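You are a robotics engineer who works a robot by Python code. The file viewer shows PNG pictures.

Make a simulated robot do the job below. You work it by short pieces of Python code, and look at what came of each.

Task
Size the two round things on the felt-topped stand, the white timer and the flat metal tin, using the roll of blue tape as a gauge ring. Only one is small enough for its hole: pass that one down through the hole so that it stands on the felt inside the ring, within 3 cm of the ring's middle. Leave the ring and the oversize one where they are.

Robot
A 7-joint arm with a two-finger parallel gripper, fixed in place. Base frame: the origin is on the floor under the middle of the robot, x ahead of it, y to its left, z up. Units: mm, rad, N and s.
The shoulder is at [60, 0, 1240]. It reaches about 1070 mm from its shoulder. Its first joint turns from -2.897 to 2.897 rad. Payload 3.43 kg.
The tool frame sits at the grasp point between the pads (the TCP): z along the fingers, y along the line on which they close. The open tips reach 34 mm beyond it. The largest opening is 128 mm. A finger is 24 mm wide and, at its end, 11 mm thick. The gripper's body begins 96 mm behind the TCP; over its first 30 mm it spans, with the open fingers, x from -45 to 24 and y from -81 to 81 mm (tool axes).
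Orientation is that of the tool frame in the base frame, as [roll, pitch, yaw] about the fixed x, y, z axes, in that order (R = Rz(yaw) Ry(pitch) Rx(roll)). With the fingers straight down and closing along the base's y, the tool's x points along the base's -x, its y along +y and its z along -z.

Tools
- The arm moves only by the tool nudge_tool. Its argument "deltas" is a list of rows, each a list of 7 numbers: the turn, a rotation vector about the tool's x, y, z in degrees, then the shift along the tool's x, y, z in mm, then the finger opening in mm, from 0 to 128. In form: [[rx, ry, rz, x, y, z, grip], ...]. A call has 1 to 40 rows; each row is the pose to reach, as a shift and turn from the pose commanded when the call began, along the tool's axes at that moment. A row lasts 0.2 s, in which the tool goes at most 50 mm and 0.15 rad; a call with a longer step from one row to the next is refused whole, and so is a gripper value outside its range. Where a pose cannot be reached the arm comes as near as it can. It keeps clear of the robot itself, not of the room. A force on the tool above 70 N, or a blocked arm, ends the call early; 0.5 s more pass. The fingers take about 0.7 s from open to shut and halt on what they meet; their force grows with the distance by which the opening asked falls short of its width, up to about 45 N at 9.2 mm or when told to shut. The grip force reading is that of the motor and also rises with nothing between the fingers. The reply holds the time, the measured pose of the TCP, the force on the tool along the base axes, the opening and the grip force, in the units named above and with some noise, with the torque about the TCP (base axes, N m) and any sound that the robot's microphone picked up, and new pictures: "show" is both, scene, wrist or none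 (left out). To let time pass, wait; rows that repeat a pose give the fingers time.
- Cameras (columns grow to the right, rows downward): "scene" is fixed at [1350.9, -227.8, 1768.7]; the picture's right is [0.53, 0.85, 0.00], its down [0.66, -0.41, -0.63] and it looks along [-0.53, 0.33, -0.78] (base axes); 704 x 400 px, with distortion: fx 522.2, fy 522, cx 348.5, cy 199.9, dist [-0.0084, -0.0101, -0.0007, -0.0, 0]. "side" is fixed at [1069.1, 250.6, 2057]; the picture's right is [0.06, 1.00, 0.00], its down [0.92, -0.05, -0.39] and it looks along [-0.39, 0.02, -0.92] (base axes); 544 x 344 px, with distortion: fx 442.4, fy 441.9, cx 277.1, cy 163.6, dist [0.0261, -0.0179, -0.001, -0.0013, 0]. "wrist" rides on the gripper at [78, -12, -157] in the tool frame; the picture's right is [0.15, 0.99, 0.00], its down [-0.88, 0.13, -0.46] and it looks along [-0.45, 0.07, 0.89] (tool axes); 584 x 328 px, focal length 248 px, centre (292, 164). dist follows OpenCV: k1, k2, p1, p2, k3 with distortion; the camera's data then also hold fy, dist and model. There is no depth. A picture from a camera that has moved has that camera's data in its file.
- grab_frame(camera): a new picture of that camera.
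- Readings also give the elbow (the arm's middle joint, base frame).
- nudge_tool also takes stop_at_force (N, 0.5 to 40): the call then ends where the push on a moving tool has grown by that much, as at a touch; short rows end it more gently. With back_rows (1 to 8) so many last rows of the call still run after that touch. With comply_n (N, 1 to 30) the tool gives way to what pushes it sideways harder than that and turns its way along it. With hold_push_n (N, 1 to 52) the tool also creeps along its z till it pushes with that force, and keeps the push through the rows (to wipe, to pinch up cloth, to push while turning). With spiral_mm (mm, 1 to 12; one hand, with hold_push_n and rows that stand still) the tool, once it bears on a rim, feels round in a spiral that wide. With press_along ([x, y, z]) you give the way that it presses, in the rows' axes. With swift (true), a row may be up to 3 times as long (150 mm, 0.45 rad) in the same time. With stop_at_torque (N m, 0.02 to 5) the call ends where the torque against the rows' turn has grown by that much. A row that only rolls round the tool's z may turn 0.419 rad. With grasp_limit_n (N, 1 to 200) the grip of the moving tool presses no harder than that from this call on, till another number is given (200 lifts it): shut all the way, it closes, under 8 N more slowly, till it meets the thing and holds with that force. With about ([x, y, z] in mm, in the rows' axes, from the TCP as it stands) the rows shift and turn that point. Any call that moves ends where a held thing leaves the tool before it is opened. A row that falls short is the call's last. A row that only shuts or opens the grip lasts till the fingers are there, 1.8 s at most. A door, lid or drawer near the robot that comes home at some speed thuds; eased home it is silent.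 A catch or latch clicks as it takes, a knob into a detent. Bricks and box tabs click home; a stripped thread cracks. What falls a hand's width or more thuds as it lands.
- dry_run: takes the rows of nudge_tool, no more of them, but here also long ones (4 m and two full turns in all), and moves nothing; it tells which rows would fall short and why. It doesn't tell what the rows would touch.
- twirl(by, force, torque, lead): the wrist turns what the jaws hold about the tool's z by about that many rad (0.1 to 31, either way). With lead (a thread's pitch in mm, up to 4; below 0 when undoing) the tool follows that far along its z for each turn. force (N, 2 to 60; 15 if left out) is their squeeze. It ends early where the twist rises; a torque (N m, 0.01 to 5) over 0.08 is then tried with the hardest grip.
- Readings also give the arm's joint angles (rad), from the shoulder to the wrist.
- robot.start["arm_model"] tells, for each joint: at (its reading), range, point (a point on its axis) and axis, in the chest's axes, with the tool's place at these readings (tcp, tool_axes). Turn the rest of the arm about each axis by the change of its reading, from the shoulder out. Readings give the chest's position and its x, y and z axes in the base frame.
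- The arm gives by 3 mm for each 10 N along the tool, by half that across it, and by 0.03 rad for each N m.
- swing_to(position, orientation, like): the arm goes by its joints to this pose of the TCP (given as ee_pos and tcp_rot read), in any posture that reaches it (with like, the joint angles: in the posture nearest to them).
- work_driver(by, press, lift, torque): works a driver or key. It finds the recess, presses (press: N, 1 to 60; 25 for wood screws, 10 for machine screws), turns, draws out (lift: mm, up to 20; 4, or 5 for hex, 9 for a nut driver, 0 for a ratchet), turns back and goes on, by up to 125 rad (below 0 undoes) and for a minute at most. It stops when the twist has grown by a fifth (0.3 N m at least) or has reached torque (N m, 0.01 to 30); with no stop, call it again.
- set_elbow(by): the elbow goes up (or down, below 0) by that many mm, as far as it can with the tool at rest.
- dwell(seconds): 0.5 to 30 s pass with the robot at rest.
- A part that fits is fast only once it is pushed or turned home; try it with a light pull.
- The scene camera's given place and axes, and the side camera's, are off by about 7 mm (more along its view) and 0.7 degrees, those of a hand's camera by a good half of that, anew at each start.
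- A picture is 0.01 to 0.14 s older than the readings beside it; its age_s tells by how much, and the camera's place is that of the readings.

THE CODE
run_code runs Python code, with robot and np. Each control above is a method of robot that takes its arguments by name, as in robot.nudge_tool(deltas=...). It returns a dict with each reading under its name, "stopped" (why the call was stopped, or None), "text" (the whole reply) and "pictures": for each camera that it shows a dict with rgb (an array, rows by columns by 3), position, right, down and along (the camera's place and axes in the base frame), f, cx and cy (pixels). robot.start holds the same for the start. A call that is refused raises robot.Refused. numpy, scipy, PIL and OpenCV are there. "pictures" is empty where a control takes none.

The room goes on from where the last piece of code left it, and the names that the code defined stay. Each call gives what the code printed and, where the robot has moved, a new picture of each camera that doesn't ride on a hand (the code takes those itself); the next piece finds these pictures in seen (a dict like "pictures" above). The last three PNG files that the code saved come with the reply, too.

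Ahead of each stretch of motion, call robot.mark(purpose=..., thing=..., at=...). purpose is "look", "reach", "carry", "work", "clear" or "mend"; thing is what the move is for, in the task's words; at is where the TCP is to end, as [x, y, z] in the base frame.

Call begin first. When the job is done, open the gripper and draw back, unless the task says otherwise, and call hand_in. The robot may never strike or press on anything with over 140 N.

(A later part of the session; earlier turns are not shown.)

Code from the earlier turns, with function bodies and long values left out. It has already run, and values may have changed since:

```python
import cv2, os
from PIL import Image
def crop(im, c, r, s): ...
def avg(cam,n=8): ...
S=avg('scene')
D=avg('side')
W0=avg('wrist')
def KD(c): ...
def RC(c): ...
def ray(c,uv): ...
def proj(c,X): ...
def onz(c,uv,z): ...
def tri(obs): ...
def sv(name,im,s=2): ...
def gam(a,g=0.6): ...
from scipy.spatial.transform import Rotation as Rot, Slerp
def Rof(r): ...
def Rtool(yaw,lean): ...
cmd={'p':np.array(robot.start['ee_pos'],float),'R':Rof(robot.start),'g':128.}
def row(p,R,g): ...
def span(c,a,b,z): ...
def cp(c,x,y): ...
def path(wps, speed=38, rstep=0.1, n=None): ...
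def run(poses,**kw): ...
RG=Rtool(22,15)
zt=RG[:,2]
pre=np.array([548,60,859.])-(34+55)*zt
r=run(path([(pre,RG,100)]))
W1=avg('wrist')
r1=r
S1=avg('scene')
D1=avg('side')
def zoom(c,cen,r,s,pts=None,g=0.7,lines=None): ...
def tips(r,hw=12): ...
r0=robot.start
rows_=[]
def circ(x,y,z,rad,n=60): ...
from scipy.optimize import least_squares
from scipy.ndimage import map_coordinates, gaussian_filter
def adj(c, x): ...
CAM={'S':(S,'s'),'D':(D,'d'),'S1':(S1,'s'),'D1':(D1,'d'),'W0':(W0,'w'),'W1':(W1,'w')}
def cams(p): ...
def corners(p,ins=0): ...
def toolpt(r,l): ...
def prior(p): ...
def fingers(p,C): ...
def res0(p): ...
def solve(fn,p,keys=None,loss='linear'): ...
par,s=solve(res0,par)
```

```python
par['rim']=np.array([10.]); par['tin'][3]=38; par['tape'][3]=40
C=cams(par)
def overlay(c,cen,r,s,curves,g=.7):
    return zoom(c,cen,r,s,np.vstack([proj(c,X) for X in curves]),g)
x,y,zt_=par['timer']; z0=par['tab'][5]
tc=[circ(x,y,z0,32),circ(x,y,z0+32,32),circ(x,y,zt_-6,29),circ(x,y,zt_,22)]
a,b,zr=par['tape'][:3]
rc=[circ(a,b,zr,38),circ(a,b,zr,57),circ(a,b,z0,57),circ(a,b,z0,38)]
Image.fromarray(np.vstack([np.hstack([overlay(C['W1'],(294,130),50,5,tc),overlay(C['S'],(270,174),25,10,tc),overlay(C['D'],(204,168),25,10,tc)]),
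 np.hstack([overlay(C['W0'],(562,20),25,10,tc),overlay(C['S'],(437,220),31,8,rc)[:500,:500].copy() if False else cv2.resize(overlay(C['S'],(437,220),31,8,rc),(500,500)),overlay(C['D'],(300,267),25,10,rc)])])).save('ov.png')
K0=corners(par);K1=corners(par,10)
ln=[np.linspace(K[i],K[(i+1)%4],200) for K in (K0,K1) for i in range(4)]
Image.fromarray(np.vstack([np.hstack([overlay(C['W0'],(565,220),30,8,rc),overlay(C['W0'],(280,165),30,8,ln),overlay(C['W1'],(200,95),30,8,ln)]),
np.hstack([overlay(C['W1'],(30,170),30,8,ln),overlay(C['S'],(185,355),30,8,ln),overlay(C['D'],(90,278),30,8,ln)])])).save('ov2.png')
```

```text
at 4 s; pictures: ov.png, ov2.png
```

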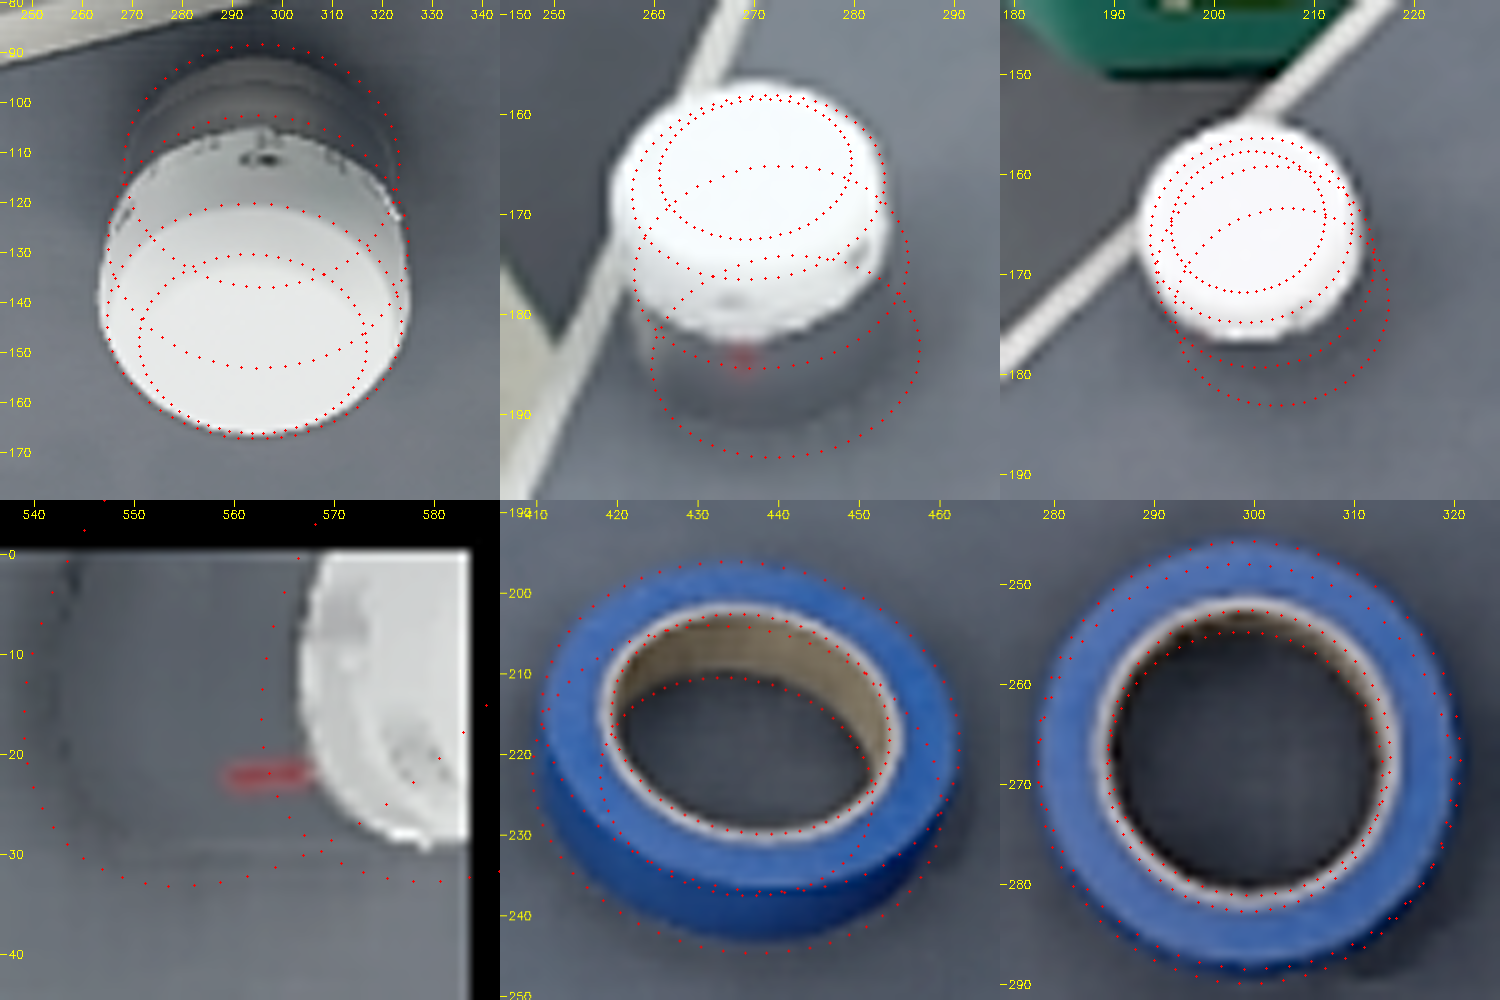

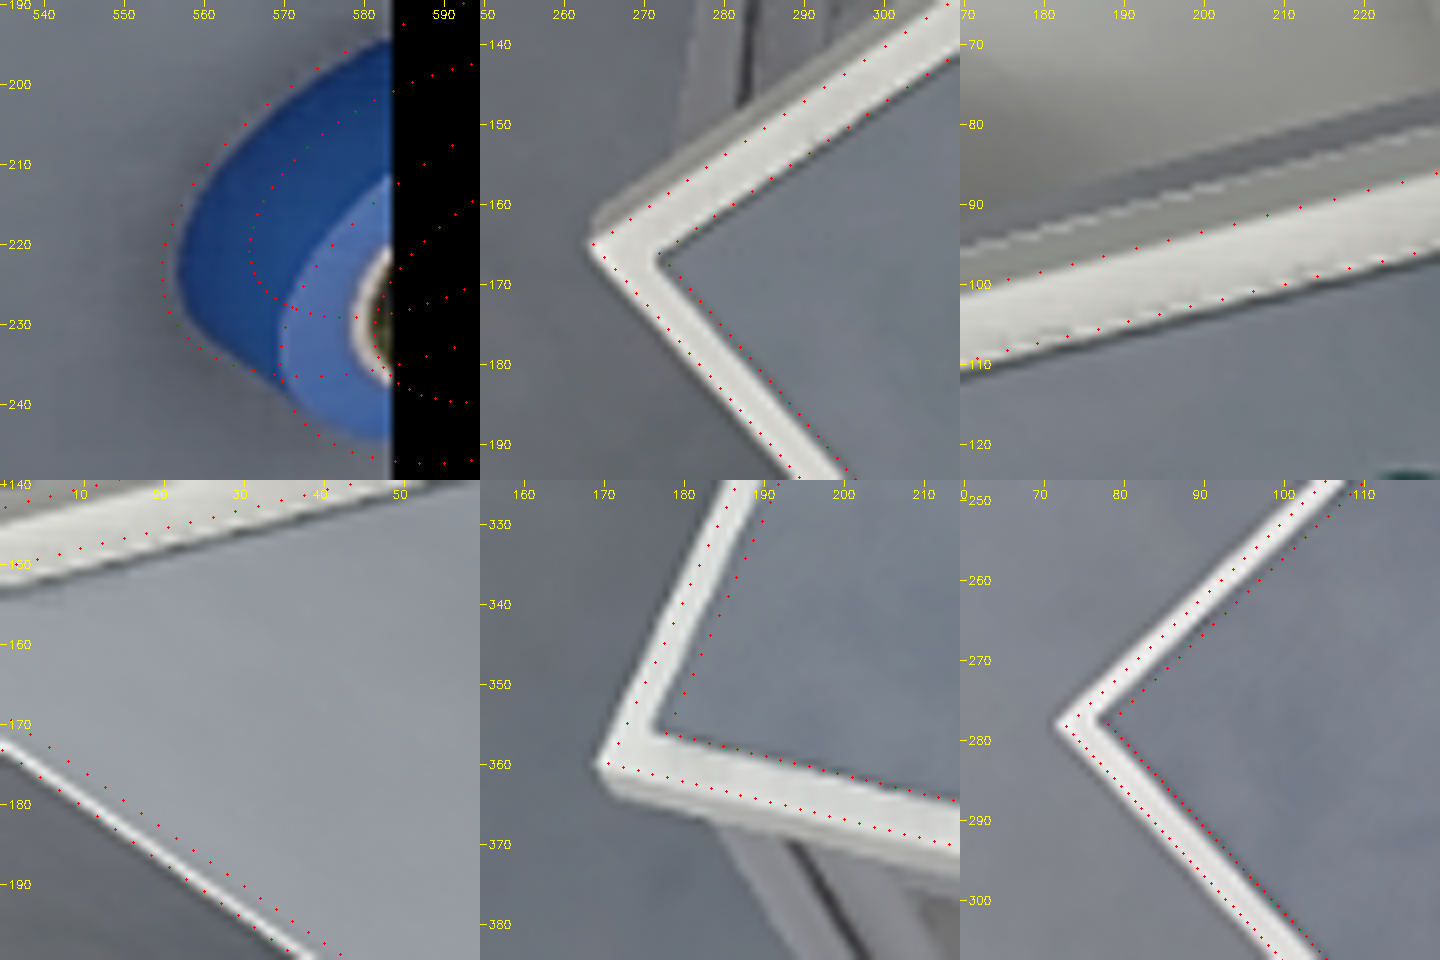

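```python
def chan(c,kind):
    a=c['rgb'].astype(float)
    return a.mean(2) if kind=='g' else (a[...,2]-a[...,0])/(a.sum(2)+30)*400
def find(c,X,X2,hint,kind,win,thr=4):
    # X curve points, X2 slightly along; hint: 3D points on the brighter side
    uv=proj(c,X); t=proj(c,X2)-uv; n=np.c_[-t[:,1],t[:,0]]; n/=np.linalg.norm(n,axis=1,keepdims=True)
    n*=np.sign(np.sum(n*(proj(c,hint)-uv),1))[:,None]
    im=chan(c,kind); ss=np.arange(-win-1,win+1.01,.1); H,W=im.shape
    tt=np.c_[n[:,1],-n[:,0]]
    prof=0
    for o in(-.7,0,.7):
        q=(uv+o*tt)[:,None]+ss[None,:,None]*n[:,None]; prof=prof+map_coordinates(im,[q[...,1],q[...,0]],order=3,mode='nearest')/3
    g=prof[:,14:]-prof[:,:-14]; sm=ss[7:-7]; i=g.argmax(1)
    ok=(g.max(1)>thr)&(i>0)&(i<len(sm)-1)&(uv[:,0]>2)&(uv[:,0]<W-3)&(uv[:,1]>2)&(uv[:,1]<H-3)&(((X-c['position'])@c['along'])>0)
    return uv+sm[i][:,None]*n,n,ok
def Circ(f):
    def F(p,t,off=0):
        x,y,z,rad=f(p); a=np.radians(t); return np.c_[x+(rad+off)*np.cos(a),y+(rad+off)*np.sin(a),np.full(len(t),z)]
    return F
def Edge(i,inner,top):
    def F(p,t,off=0):
        K=corners(p,(p['rim'][0] if inner else 0)-off); K[:,2]+=p['rim'][1] if top else 0
        return K[i]+(K[(i+1)%4]-K[i])*(t/100)[:,None]
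    return F
par['rim']=np.array([10,2.5]); par['timer']=np.array([559,66.5]); 
par['tm']=np.array([30.5,34,30.5,52,30,56,28,61,21.]) # rb,z1,r1,z2,r2,z2b,r2b,z3,r3 (above felt)
par['tape']=np.array([860,321.5,26,38,41,55.5]); par['tin']=np.array([327,423.6,17,37.]); par['bias']=np.zeros(3)
zf=lambda p:p['tab'][5]+p['rim'][1]
TM=lambda iz,ir:Circ(lambda p:(*p['timer'],zf(p)+(p['tm'][iz] if iz is not None else 0),p['tm'][ir]))
TP=lambda top,ir:Circ(lambda p:(*p['tape'][:2],zf(p)+top*p['tape'][2],p['tape'][ir]))
TIN=Circ(lambda p:(*p['tin'][:2],zf(p)+p['tin'][2],p['tin'][3]))
def az(k,xy): d=CAM[k][0]['position'][:2]-xy[:2]; return np.degrees(np.arctan2(d[1],d[0]))
ls=np.linspace
E=[] # cam, curve, t, sign (+1 brighter outside), kind, sigma
def table(k,i,t,near):
    E.append((k,Edge(i,0,0),t,-1,'g',.6)); E.append((k,Edge(i,1,not near),t,1,'g',.6))
table('S',0,np.r_[ls(3,40,12),ls(60,97,12)],0); table('S',1,ls(4,96,20),0); table('S',2,ls(3,85,20),0); table('S',3,ls(72,97,10),1)
table('D',0,np.r_[ls(3,42,12),ls(56,97,12)],0); table('D',1,ls(4,96,20),0); table('D',2,ls(3,55,15),0); table('D',3,ls(72,97,10),0)
table('W0',0,ls(2,42,25),1); table('W0',3,ls(70,97,12),0)
table('W1',0,ls(8,80,40),1); table('W1',3,ls(60,93,12),0)
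for k in 'SD':
    E+= [(k,TP(1,3),ls(0,345,24),1,'g',.5),(k,TP(1,4),ls(0,345,24),-1,'g',.5),(k,TIN,ls(0,345,24),-1,'g',.5)]
    a=az(k,par['tape']); E+=[(k,TP(1,5),a+ls(100,260,12),-1,'b',.7),(k,TP(0,5),a+ls(-75,75,12),-1,'b',.7)]
    a=az(k,par['timer']); E+=[(k,TM(1,2),a+ls(-80,80,12),-1,'g',.5),(k,TM(3,4),a+np.r_[ls(90,115,4),ls(-115,-90,4)],-1,'g',.5),(k,TM(5,6),a+ls(150,210,6),-1,'g',.7)]
a=az('W0',par['tape']); E+=[('W0',TP(0,5),a+ls(-75,75,12),-1,'b',.7),('W0',TP(1,5),a+ls(-50,70,10),-1,'g',.7),('W0',TP(1,4),a+ls(-20,60,6),-1,'g',.7)]
a=az('W0',par['timer']); E+=[('W0',TM(1,2),a+ls(-20,80,10),-1,'g',.6)]
a=az('W1',par['timer']); E+=[('W1',TM(None,0),a+ls(-35,35,8),-1,'g',.5),('W1',TM(1,2),a+ls(-70,70,20),-1,'g',.5),('W1',TM(3,4),a+np.r_[ls(80,100,4),ls(-100,-80,4)],-1,'g',.5),
   ('W1',TM(5,6),a+np.r_[ls(-85,85,20),ls(140,220,10)],-1,'g',.5),('W1',TM(7,8),a+ls(-60,60,12),-1,'g',.8)]
def search(p,win):
    C=cams(p); O=[]
    for k,F,t,sg,kind,sig in E:
        uv,n,ok=find(C[k],F(p,t),F(p,t+.1),F(p,t,sg*1.),kind,win,thr=2.5)
        O.append((k,F,t[ok],uv[ok],n[ok],kind,sig))
    return O
bi={'s':0,'d':1,'w':2}
extra=lambda p,C:[]
def res1(p):
    C=cams(p); o=prior(p)+fingers(p,C)+[p['bias']/.3,(p['rim']-[10,2.5])/[2,1],(p['tm']-[30.5,34,30.5,52,30,56,28,61,21.])/6,[(p['tm'][0]-p['tm'][2])/1.]]+extra(p,C)
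    for k,F,t,uv,n,kind,sig in O:
        if len(t): o.append((np.sum((proj(C[k],F(p,t))-uv)*n,1)-(p['bias'][bi[CAM[k][1]]] if kind=='g' else 0))/sig)
    return np.concatenate(o)
import io,contextlib
for win in (4,2.5):
    O=search(par,win)
    with contextlib.redirect_stdout(io.StringIO()): par,s=solve(res1,par,loss='soft_l1')
O=search(par,1.5); par,s=solve(res1,par,loss='soft_l1'); print('felt',zf(par)); print(s.fun[:47].round(1))
C=cams(par); T=ls(0,354,60)
tc=[TM(*q)(par,T) for q in [(None,0),(1,2),(3,4),(5,6),(7,8)]]; rc=[TP(*q)(par,T) for q in [(1,3),(1,5),(0,5),(0,3)]]
Image.fromarray(np.vstack([np.hstack([overlay(C['W1'],(294,130),50,5,tc),overlay(C['S'],(270,174),25,10,tc),overlay(C['D'],(204,168),25,10,tc)]),
 np.hstack([overlay(C['W0'],(562,20),25,10,tc),cv2.resize(overlay(C['S'],(437,220),31,8,rc),(500,500)),overlay(C['W0'],(565,220),25,10,rc)])])).save('ov.png')
```

```text
s [-0.32 -0.46 -0.22  1.03  2.91 11.28] +- [0.06 0.07 0.07 1.65 1.4  1.7 ]
d [ 0.06  0.04 -0.37  0.95  0.83  7.63] +- [0.1  0.11 0.08 2.52 2.39 1.95]
w [-0.4   0.52 -0.41 -1.36 -3.08  0.92] +- [0.13 0.05 0.05 0.41 0.95 0.86]
hw [11.48] +- [0.7]
tab [ 845.97 -298.04    2.35 1015.68  736.89  816.64] +- [0.74 0.59 0.   1.51 1.03 1.04]
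rim [10.09  3.34] +- [0.36 0.45]
timer [557.24  65.18] +- [0.6  0.45]
tin [331.13 421.68  19.99  35.75] +- [1.49 1.08 1.29 0.38]
tape [859.78 320.46  24.14  37.31  41.51  57.1 ] +- [0.9  0.89 0.63 0.29 0.29 0.35]
tm [29.06 36.12 31.1  52.47 30.95 58.43 27.79 65.51 20.31] +- [0.32 0.79 0.31 1.57 0.32 0.53 0.2  2.09 1.08]
bias [ 0.02 -0.02  0.15] +- [0.09 0.08 0.14]
rms 0.38373958424517846
felt 819.9802157018001
[-0.6 -0.9 -0.4  0.2  0.6  1.3  0.1  0.1 -0.7  0.2  0.2  0.8 -1.3  1.7 -1.4 -0.5 -1.2  0.2  1.2  2.3  0.4 -1.  -1.6  0.4  1.  -0.6 -0.5  0.1 -0.1 -0.1  0.
  0.7 -0.7  0.1  0.   0.2 -0.2 -0.6  0.2 -0.3 -0.3 -0.8  0.1 -0.9  0.3 -1.3 -0.1]
at 4 s; pictures: ov.png
```

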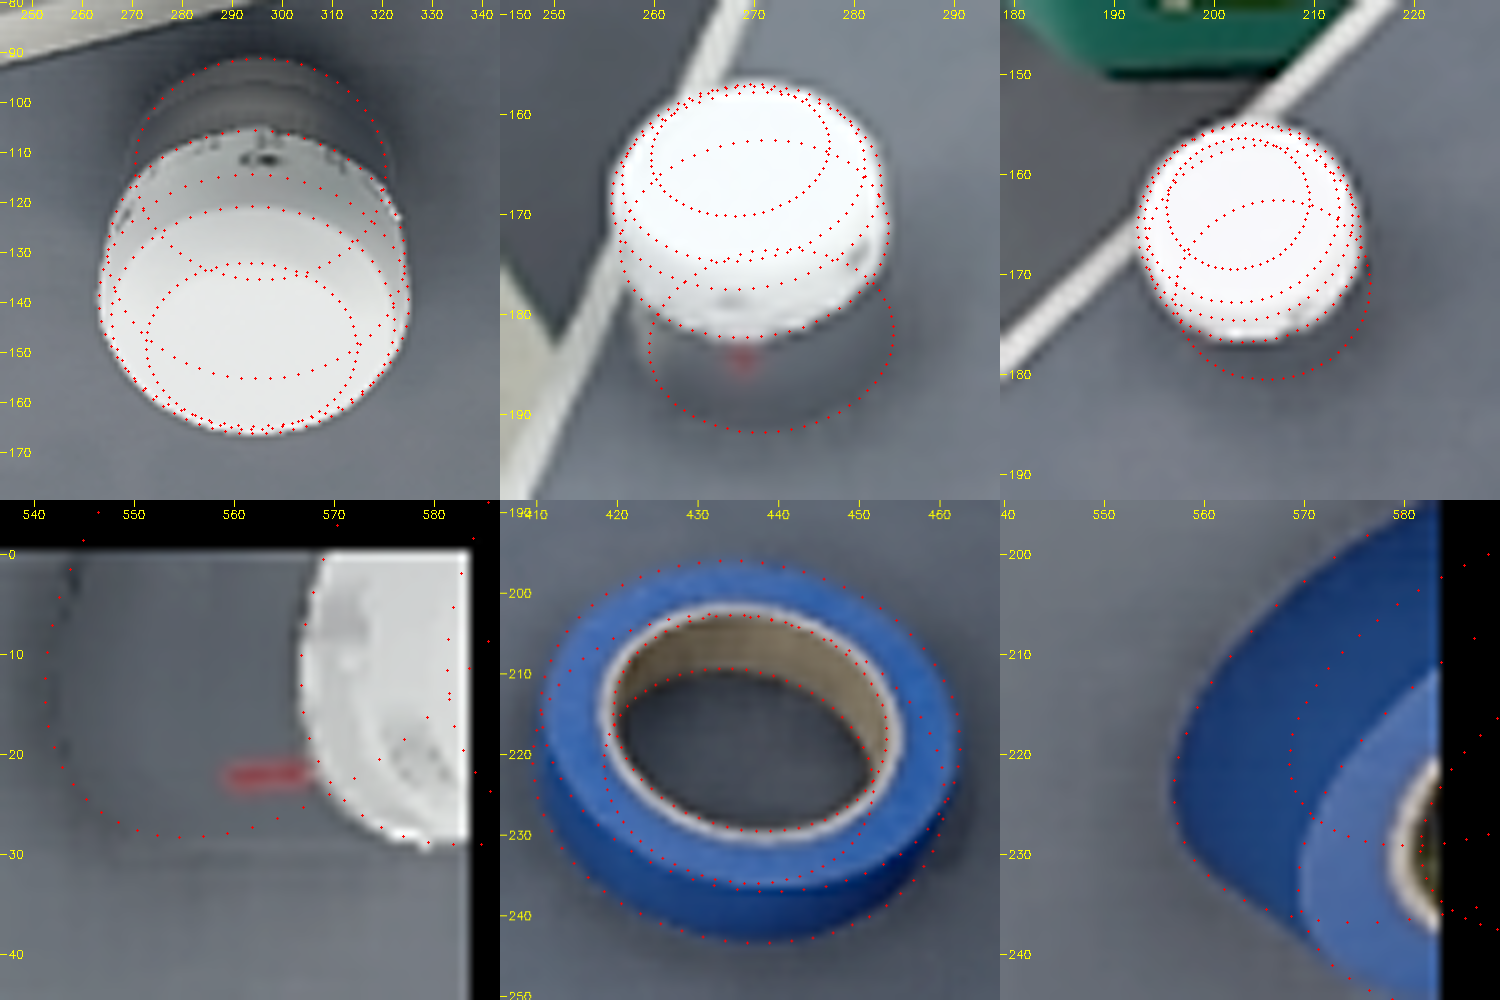

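```python
zt=RG[:,2]
gp=np.array([*par['timer'],zf(par)+43.5])-22.6*zt
print(gp)
robot.mark(purpose='reach',thing='white timer',at=list(map(float,gp)))
r2=run(path([(gp,RG,84)],speed=20))
W2=avg('wrist'); S2=avg('scene'); D2=avg('side')
CAM.update(W2=(W2,'w'),S2=(S2,'s'),D2=(D2,'d')); C=cams(par)
Image.fromarray(np.hstack([overlay(C['W2'],(294,160),80,5,tc),overlay(C['S2'],(270,164),40,10,tc)])).save('ov.png')
```

```text
[551.81424456  62.98887786 885.31013938]
time: 5.3
ee_pos: [551.3, 64.5, 883.6]
tcp_rot: [3.139, 0.265, -2.75]
contact_force: [0.3, 0.2, 0.1]
moment: [-0.03, 0.0, 0.02]
grip_width: 83.1
gripper_force: 0.1
joint angles: [0.965, 1.178, -1.63, 2.196, 1.025, -1.566, 0.803]
elbow: [319.2, -305.0, 1071.0]
joints allow a turn about the tool's z of: [2.443, -4.189]
chest position: [58.9, 0.8, 1239.2]
chest axes: [[1.0, 0.0005, 0.0001], [-0.0005, 1.0, 0.0], [-0.0001, 0.0, 1.0]]
at 5 s; pictures: scene, side, ov.png
```

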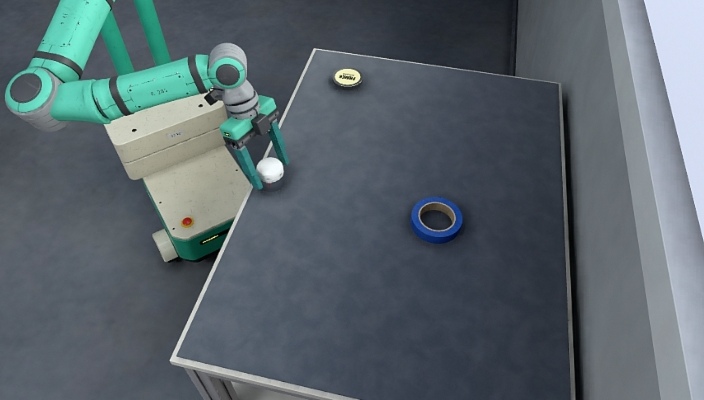

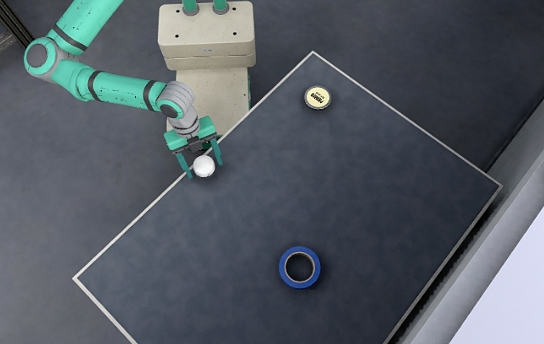

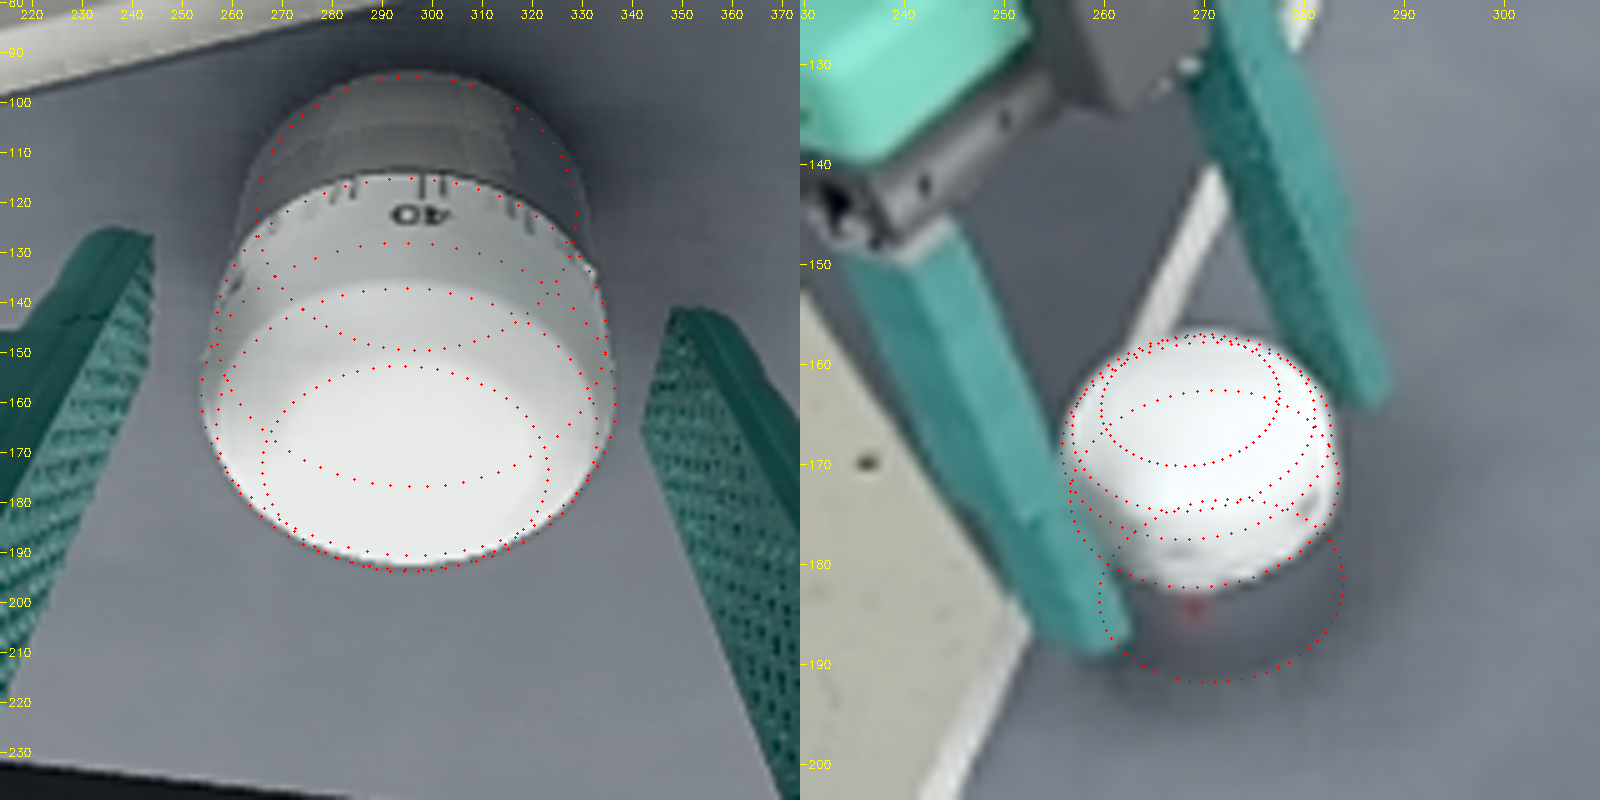

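```python
r3=run([(cmd['p'],RG,0)],grasp_limit_n=20)
W3=avg('wrist'); CAM.update(W3=(W3,'w')); C=cams(par)
Image.fromarray(overlay(C['W3'],(294,160),80,5,tc)).save('ov.png')
```

```text
time: 6.8
ee_pos: [552.4, 63.3, 883.9]
tcp_rot: [3.14, 0.265, -2.76]
contact_force: [1.6, 0.3, 0.9]
mean force: [-0.13, 0.06, 0.24]
moment: [-0.01, 0.03, 0.01]
grip_width: 61.6
gripper_force: 18.2
joint angles: [0.965, 1.176, -1.63, 2.197, 1.021, -1.569, 0.812]
elbow: [324.5, -306.1, 1072.0]
joints allow a turn about the tool's z of: [2.443, -4.189]
chest position: [59.7, -0.9, 1239.1]
chest axes: [[1.0, -0.0001, 0.0001], [0.0001, 1.0, 0.0], [-0.0001, 0.0, 1.0]]
at 7 s; pictures: scene, side, ov.png
```

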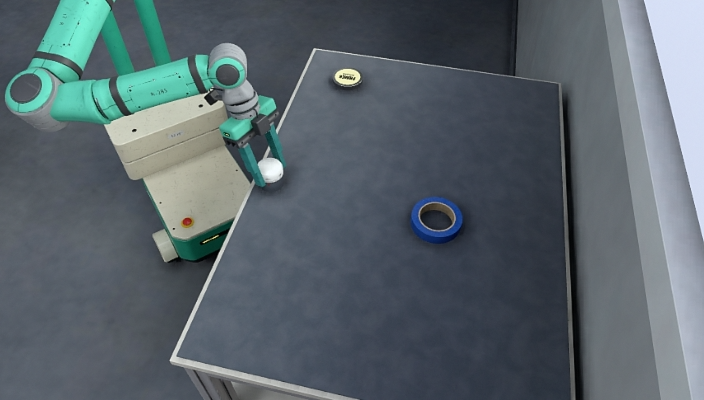

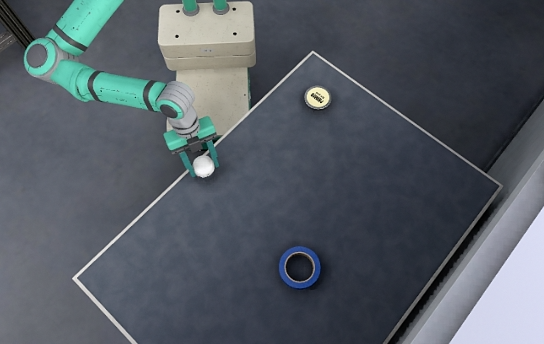

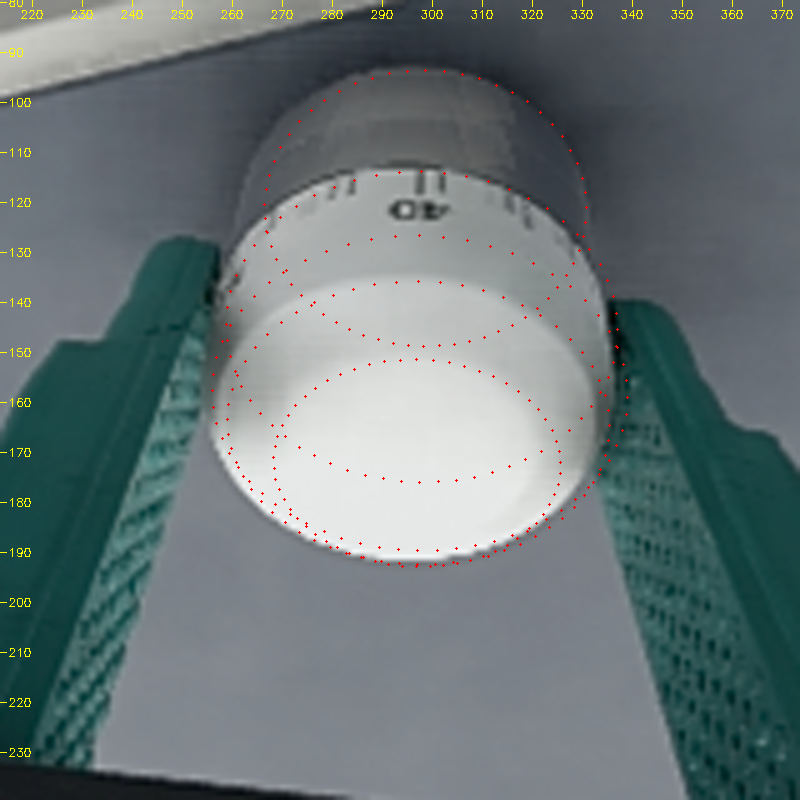

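```python
dxy=np.r_[par['tape'][:2]-par['timer'],0]
place=gp+dxy; hov=place+[0,0,44]
B=np.array([gp,gp+[0,0,85],hov+[0,0,45]-0.12*dxy,hov])
tt=np.linspace(0,1,400)[:,None]; cur=(1-tt)**3*B[0]+3*tt*(1-tt)**2*B[1]+3*tt**2*(1-tt)*B[2]+tt**3*B[3]
sl=np.r_[0,np.cumsum(np.linalg.norm(np.diff(cur,axis=0),axis=1))]
n=19; t=np.arange(1,n+1)/n; u=(3*t**2-2*t**3)*sl[-1]
poses=[(np.array([np.interp(x,sl,cur[:,k]) for k in range(3)]),RG,0) for x in u]
print(np.array([p[0] for p in poses]).round(0))
dr=robot.dry_run(deltas=[row(*q) for q in poses]+[row(place,RG,0)]); print(dr['text'])
if 'every row' in dr['text']:
    robot.mark(purpose='carry',thing='white timer',at=list(map(float,hov)))
    r4=run(poses)
    W4=avg('wrist'); S4=avg('scene'); D4=avg('side')
    CAM.update(W4=(W4,'w'),S4=(S4,'s'),D4=(D4,'d')); C=cams(par)
    sh=np.array(r4['ee_pos'])-r3['ee_pos']; tc4=[X+sh for X in tc]
    Image.fromarray(np.hstack([overlay(C['W4'],(294,130),80,5,tc4+rc),overlay(C['S4'],(437,205),40,10,tc4+rc)])).save('ov.png')
    Image.fromarray(np.hstack([zoom(C['W4'],(294,130),80,5),zoom(C['D4'],(300,267),40,10)])).save('ov2.png')
```

```text
[[552.  63. 889.]
 [554.  65. 898.]
 [561.  71. 910.]
 [573.  81. 922.]
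 [590.  95. 933.]
 [610. 112. 941.]
 [633. 131. 947.]
 [657. 152. 952.]
 [682. 173. 955.]
 [708. 195. 957.]
 [733. 216. 958.]
 [758. 237. 957.]
 [781. 256. 955.]
 [802. 274. 952.]
 [820. 289. 947.]
 [835. 302. 942.]
 [846. 311. 937.]
 [852. 317. 932.]
 [854. 318. 929.]]
every row is in reach
time: 9.1
ee_pos: [658.1, 152.3, 952.1]
tcp_rot: [3.141, 0.266, -2.758]
contact_force: [-0.9, -0.2, -0.4]
moment: [0.0, -0.01, 0.01]
grip_width: 39.6
gripper_force: 0.1
joint angles: [0.625, 1.293, -1.44, 1.871, 1.145, -1.588, 0.799]
elbow: [423.7, -212.2, 1127.1]
joints allow a turn about the tool's z of: [2.443, -3.84]
chest position: [59.4, -0.8, 1239.1]
chest axes: [[1.0, 0.0002, 0.0001], [-0.0002, 1.0, 0.0], [-0.0001, 0.0, 1.0]]
stopped in row 9: the held thing left the tool; the commanded pose is now the measured one
at 11 s; pictures: scene, side, ov.png, ov2.png
```

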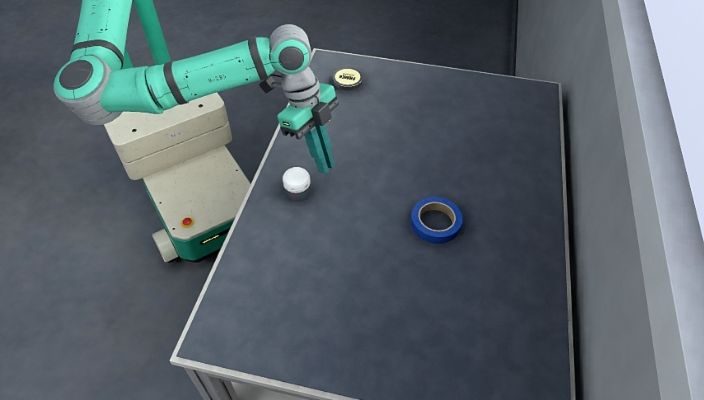

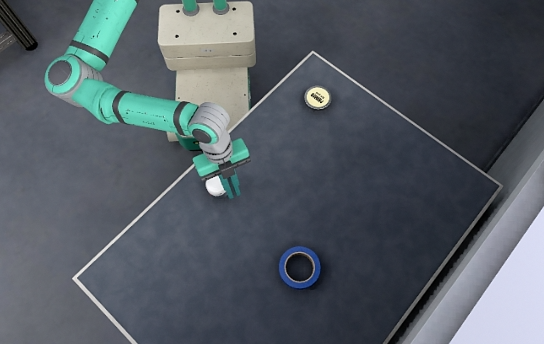

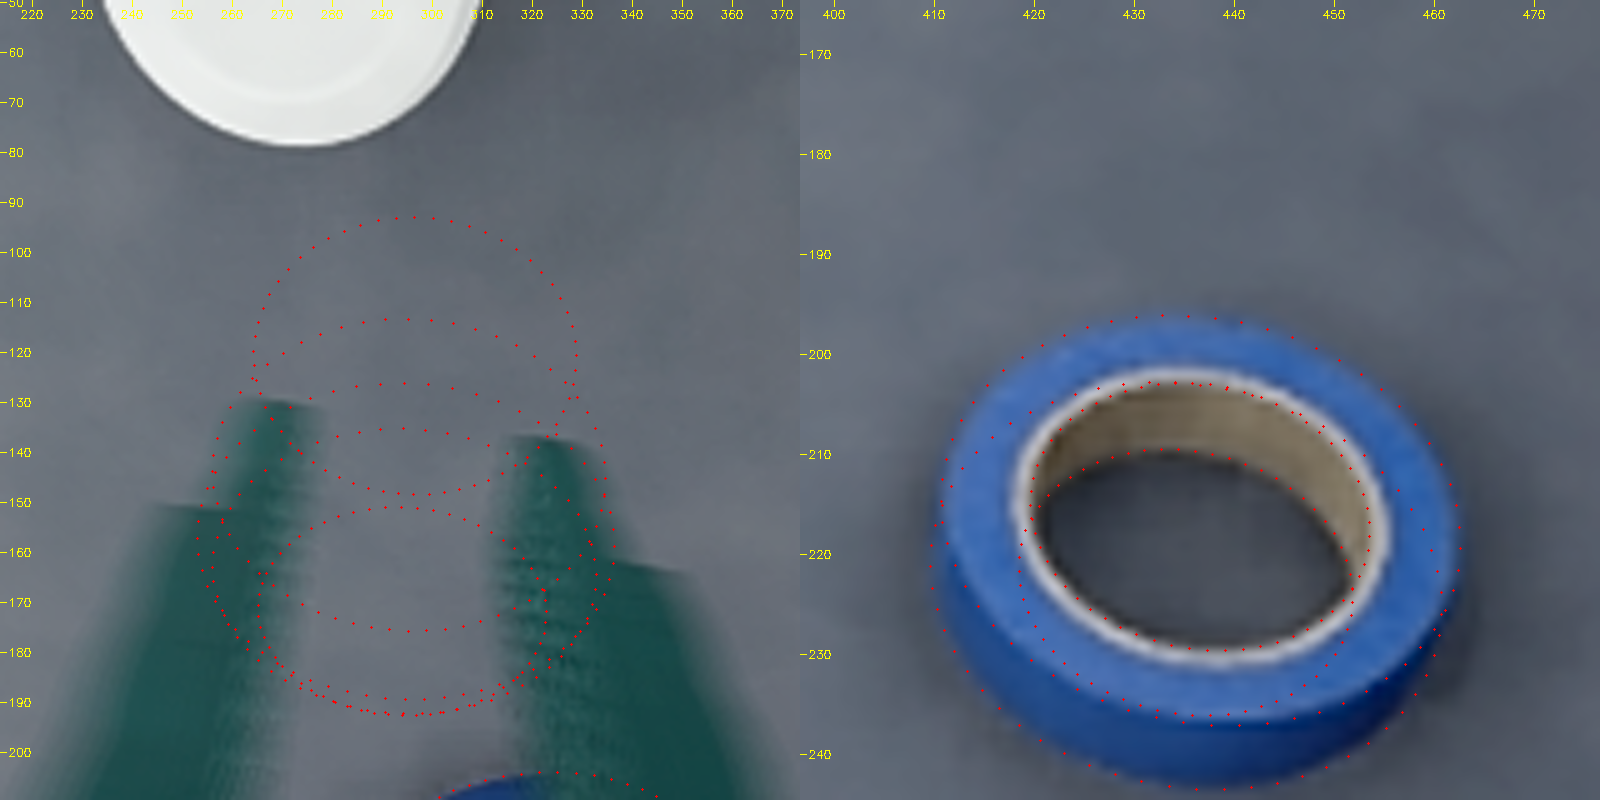

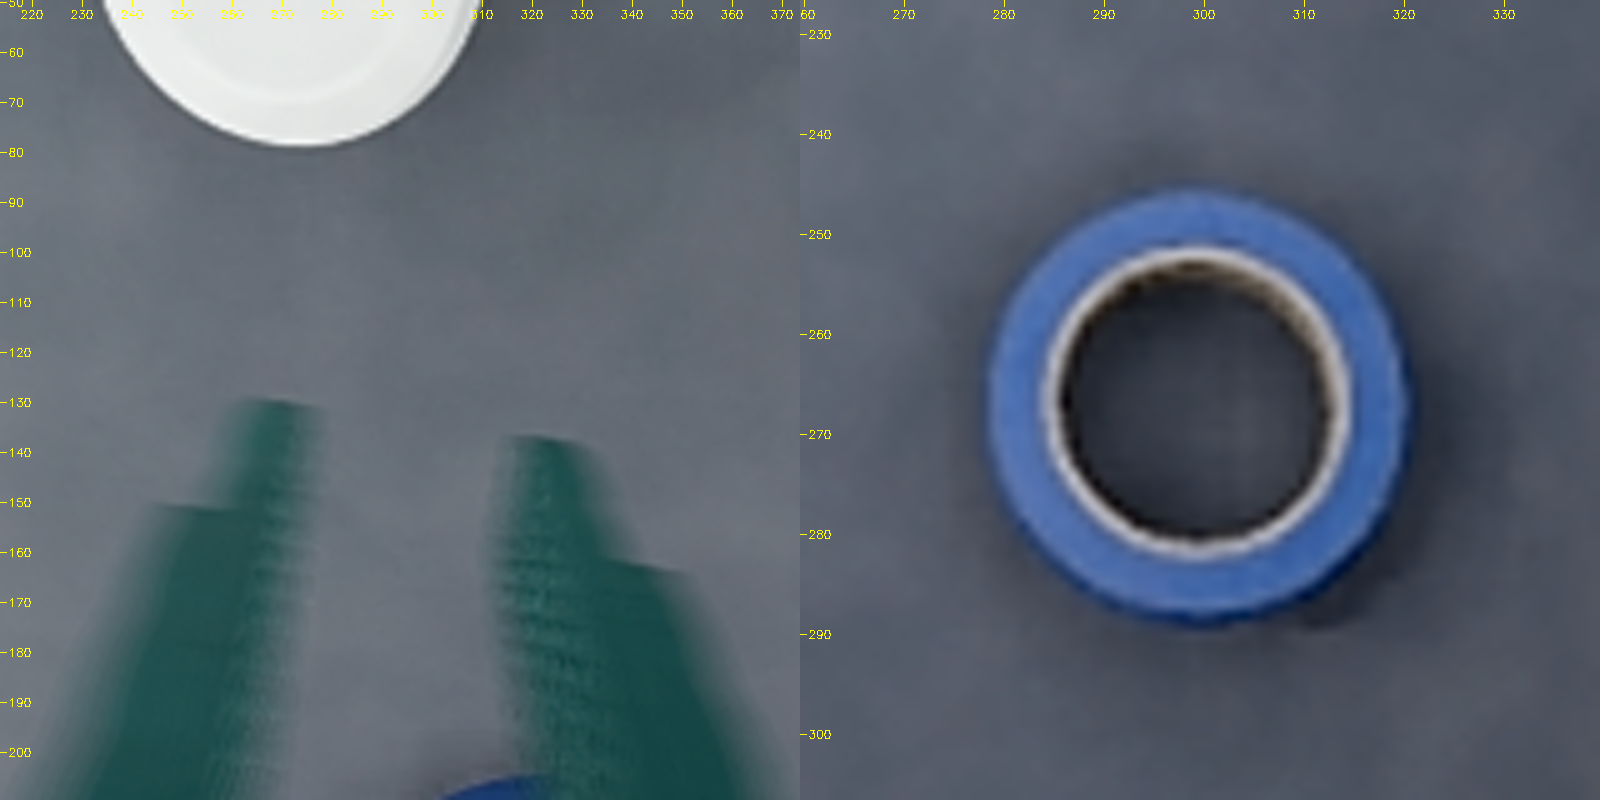

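```python
W4=avg('wrist'); S4=avg('scene'); D4=avg('side')
CAM.update(W4=(W4,'w'),S4=(S4,'s'),D4=(D4,'d')); C=cams(par)
sv('W4.png',gam(W4['rgb'],.8),2.5)
Image.fromarray(np.vstack([np.hstack([zoom(C['S'],(270,174),25,10),zoom(C['S4'],(296,184),25,10),zoom(C['D4'],(216,187),25,10)]),
  np.hstack([zoom(C['W2'],(294,143),62,4)[:496,:496],zoom(C['W3'],(294,143),62,4),zoom(C['W4'],(272,50),62,4,g=2),np.zeros((496,12,3),np.uint8)])])).save('ov.png')
print(W4['position'],cmd)
```

```text
[ 554.8   98.3 1083.5] {'p': array([658.1, 152.3, 952.1]), 'R': array([[-0.8947121 , -0.37439884,  0.24354828],
       [-0.36109195,  0.92726759,  0.09893141],
       [-0.26287423,  0.00057181, -0.96482994]]), 'g': 0}
at 11 s; pictures: W4.png, ov.png
```

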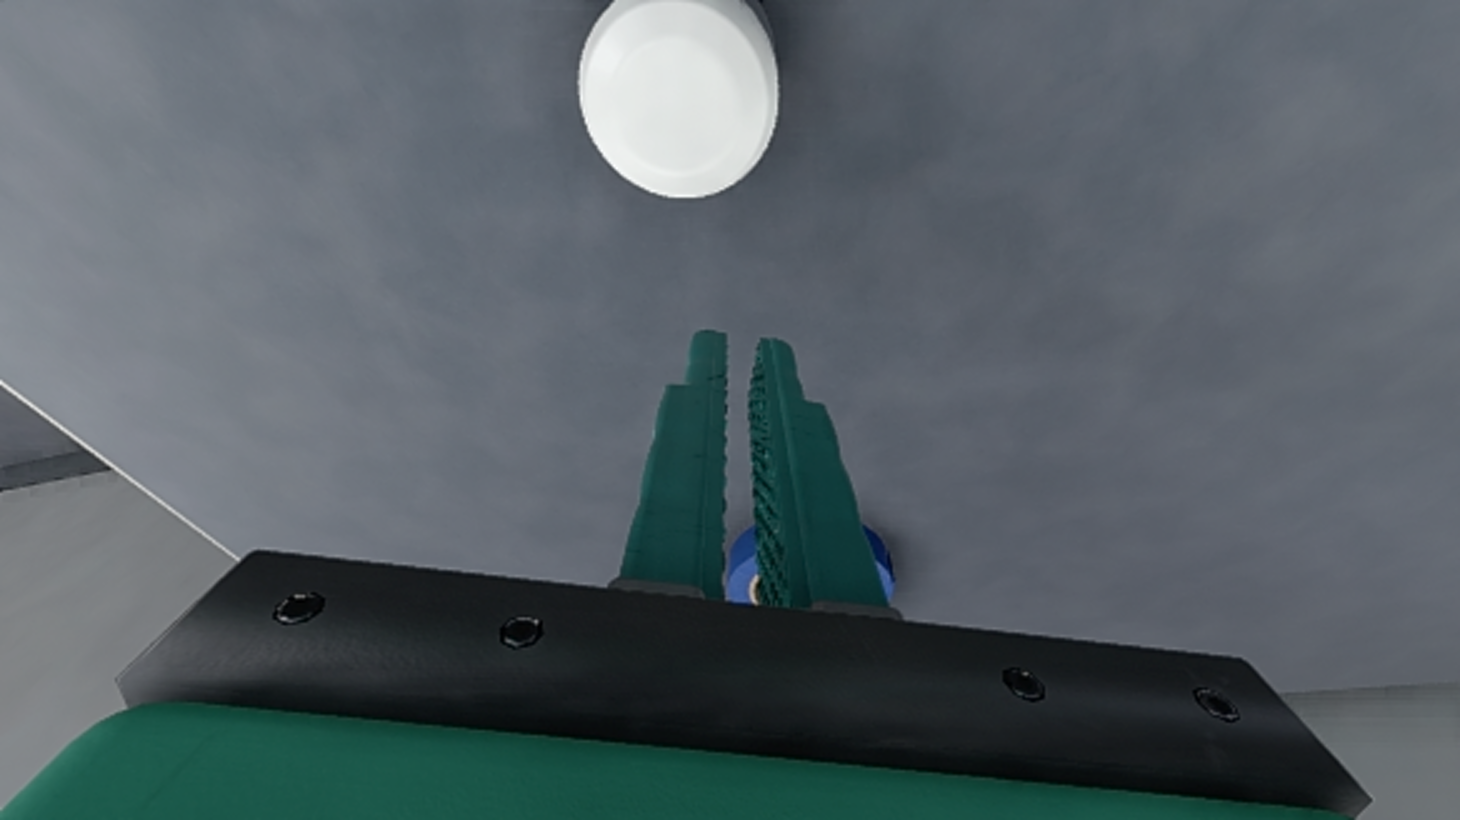

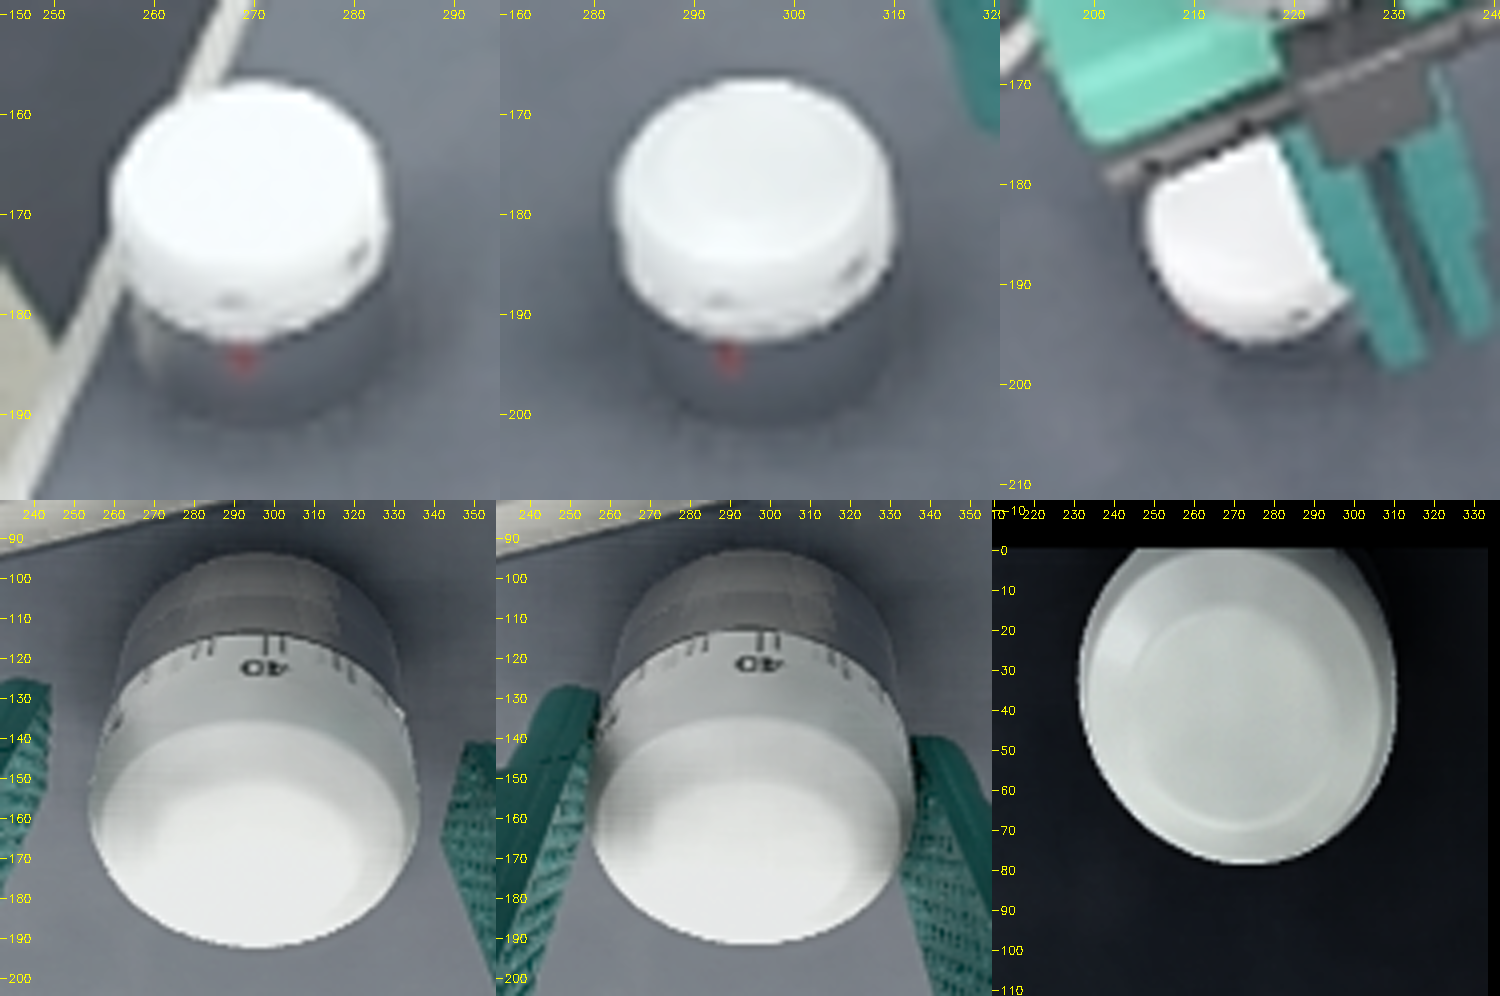

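```python
par['t2']=onz(C['S4'],[(296,175.5)],zf(par)+58)[0,:2]; print(par['t2'],onz(C['W4'],[(270.5,39)],zf(par)+58))
TM2=lambda iz,ir:Circ(lambda p:(*p['t2'],zf(p)+(p['tm'][iz] if iz is not None else 0),p['tm'][ir]))
E0=list(E)
a=az('S4',par['t2']); E+=[('S4',TM2(1,2),a+ls(-80,80,12),-1,'g',.5),('S4',TM2(3,4),a+np.r_[ls(90,115,4),ls(-115,-90,4)],-1,'g',.5),('S4',TM2(5,6),a+ls(150,210,6),-1,'g',.7)]
a=az('D4',par['t2']); E+=[('D4',TM2(1,2),a+ls(-80,20,8),-1,'g',.5)]
a=az('W4',par['t2']); E+=[('W4',TM2(3,4),a+np.r_[ls(70,130,8),ls(-130,-70,8)],-1,'g',.7),('W4',TM2(5,6),a+np.r_[ls(-90,90,16)],-1,'g',.7)]
a=az('W2',par['timer']); E+=[('W2',TM(None,0),a+ls(-35,35,8),-1,'g',.7),('W2',TM(1,2),a+ls(-70,70,20),-1,'g',.7),('W2',TM(3,4),a+np.r_[ls(80,100,4),ls(-100,-80,4)],-1,'g',.7),
   ('W2',TM(5,6),a+np.r_[ls(-85,85,20),ls(140,220,10)],-1,'g',.7),('W2',TM(7,8),a+ls(-60,60,12),-1,'g',1.)]
table('W2',0,ls(20,70,30),1)
O=search(par,4)
with contextlib.redirect_stdout(io.StringIO()): par,s=solve(res1,par,loss='soft_l1')
O=search(par,1.8); par,s=solve(res1,par,loss='soft_l1'); print('felt',zf(par))
C=cams(par); tc2=[TM2(*q)(par,T) for q in [(None,0),(1,2),(3,4),(5,6),(7,8)]]; rc=[TP(*q)(par,T) for q in [(1,3),(1,5),(0,5),(0,3)]]
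Image.fromarray(np.hstack([overlay(C['W4'],(272,45),50,5,tc2),overlay(C['S4'],(296,184),25,10,tc2),overlay(C['W4'],(325,225),50,5,rc)])).save('ov.png')
```

```text
[616.80204621 103.44063101] [[613.91431691 101.99048347 877.9802157 ]]
s [-0.36 -0.5  -0.38 -0.3   3.69 13.49] +- [0.06 0.07 0.07 1.56 1.44 1.54]
d [ 0.07  0.   -0.5  -0.24  0.83  9.96] +- [0.1  0.11 0.07 2.51 2.39 1.75]
w [-0.93  0.6  -0.41 -1.09 -0.3   0.88] +- [0.06 0.05 0.05 0.46 0.82 0.96]
hw [10.57] +- [0.72]
tab [ 844.22 -298.24    2.35 1014.14  735.74  816.63] +- [0.63 0.61 0.   1.35 0.88 1.14]
rim [10.32  3.1 ] +- [0.25 0.43]
timer [557.26  65.15] +- [0.61 0.49]
tin [332.37 421.62  20.61  35.87] +- [1.46 1.04 1.29 0.34]
tape [859.31 319.44  23.38  37.14  41.62  57.5 ] +- [0.9  0.81 0.64 0.26 0.26 0.33]
tm [29.06 37.31 31.22 52.9  31.07 59.19 27.71 65.97 19.99] +- [0.27 0.6  0.23 0.98 0.22 0.44 0.15 1.39 0.78]
bias [-0.03 -0.06  0.07] +- [0.07 0.07 0.12]
t2 [616.38 102.86] +- [0.58 0.47]
rms 0.4693658314371083
felt 819.7323388561913
at 11 s; pictures: ov.png
```

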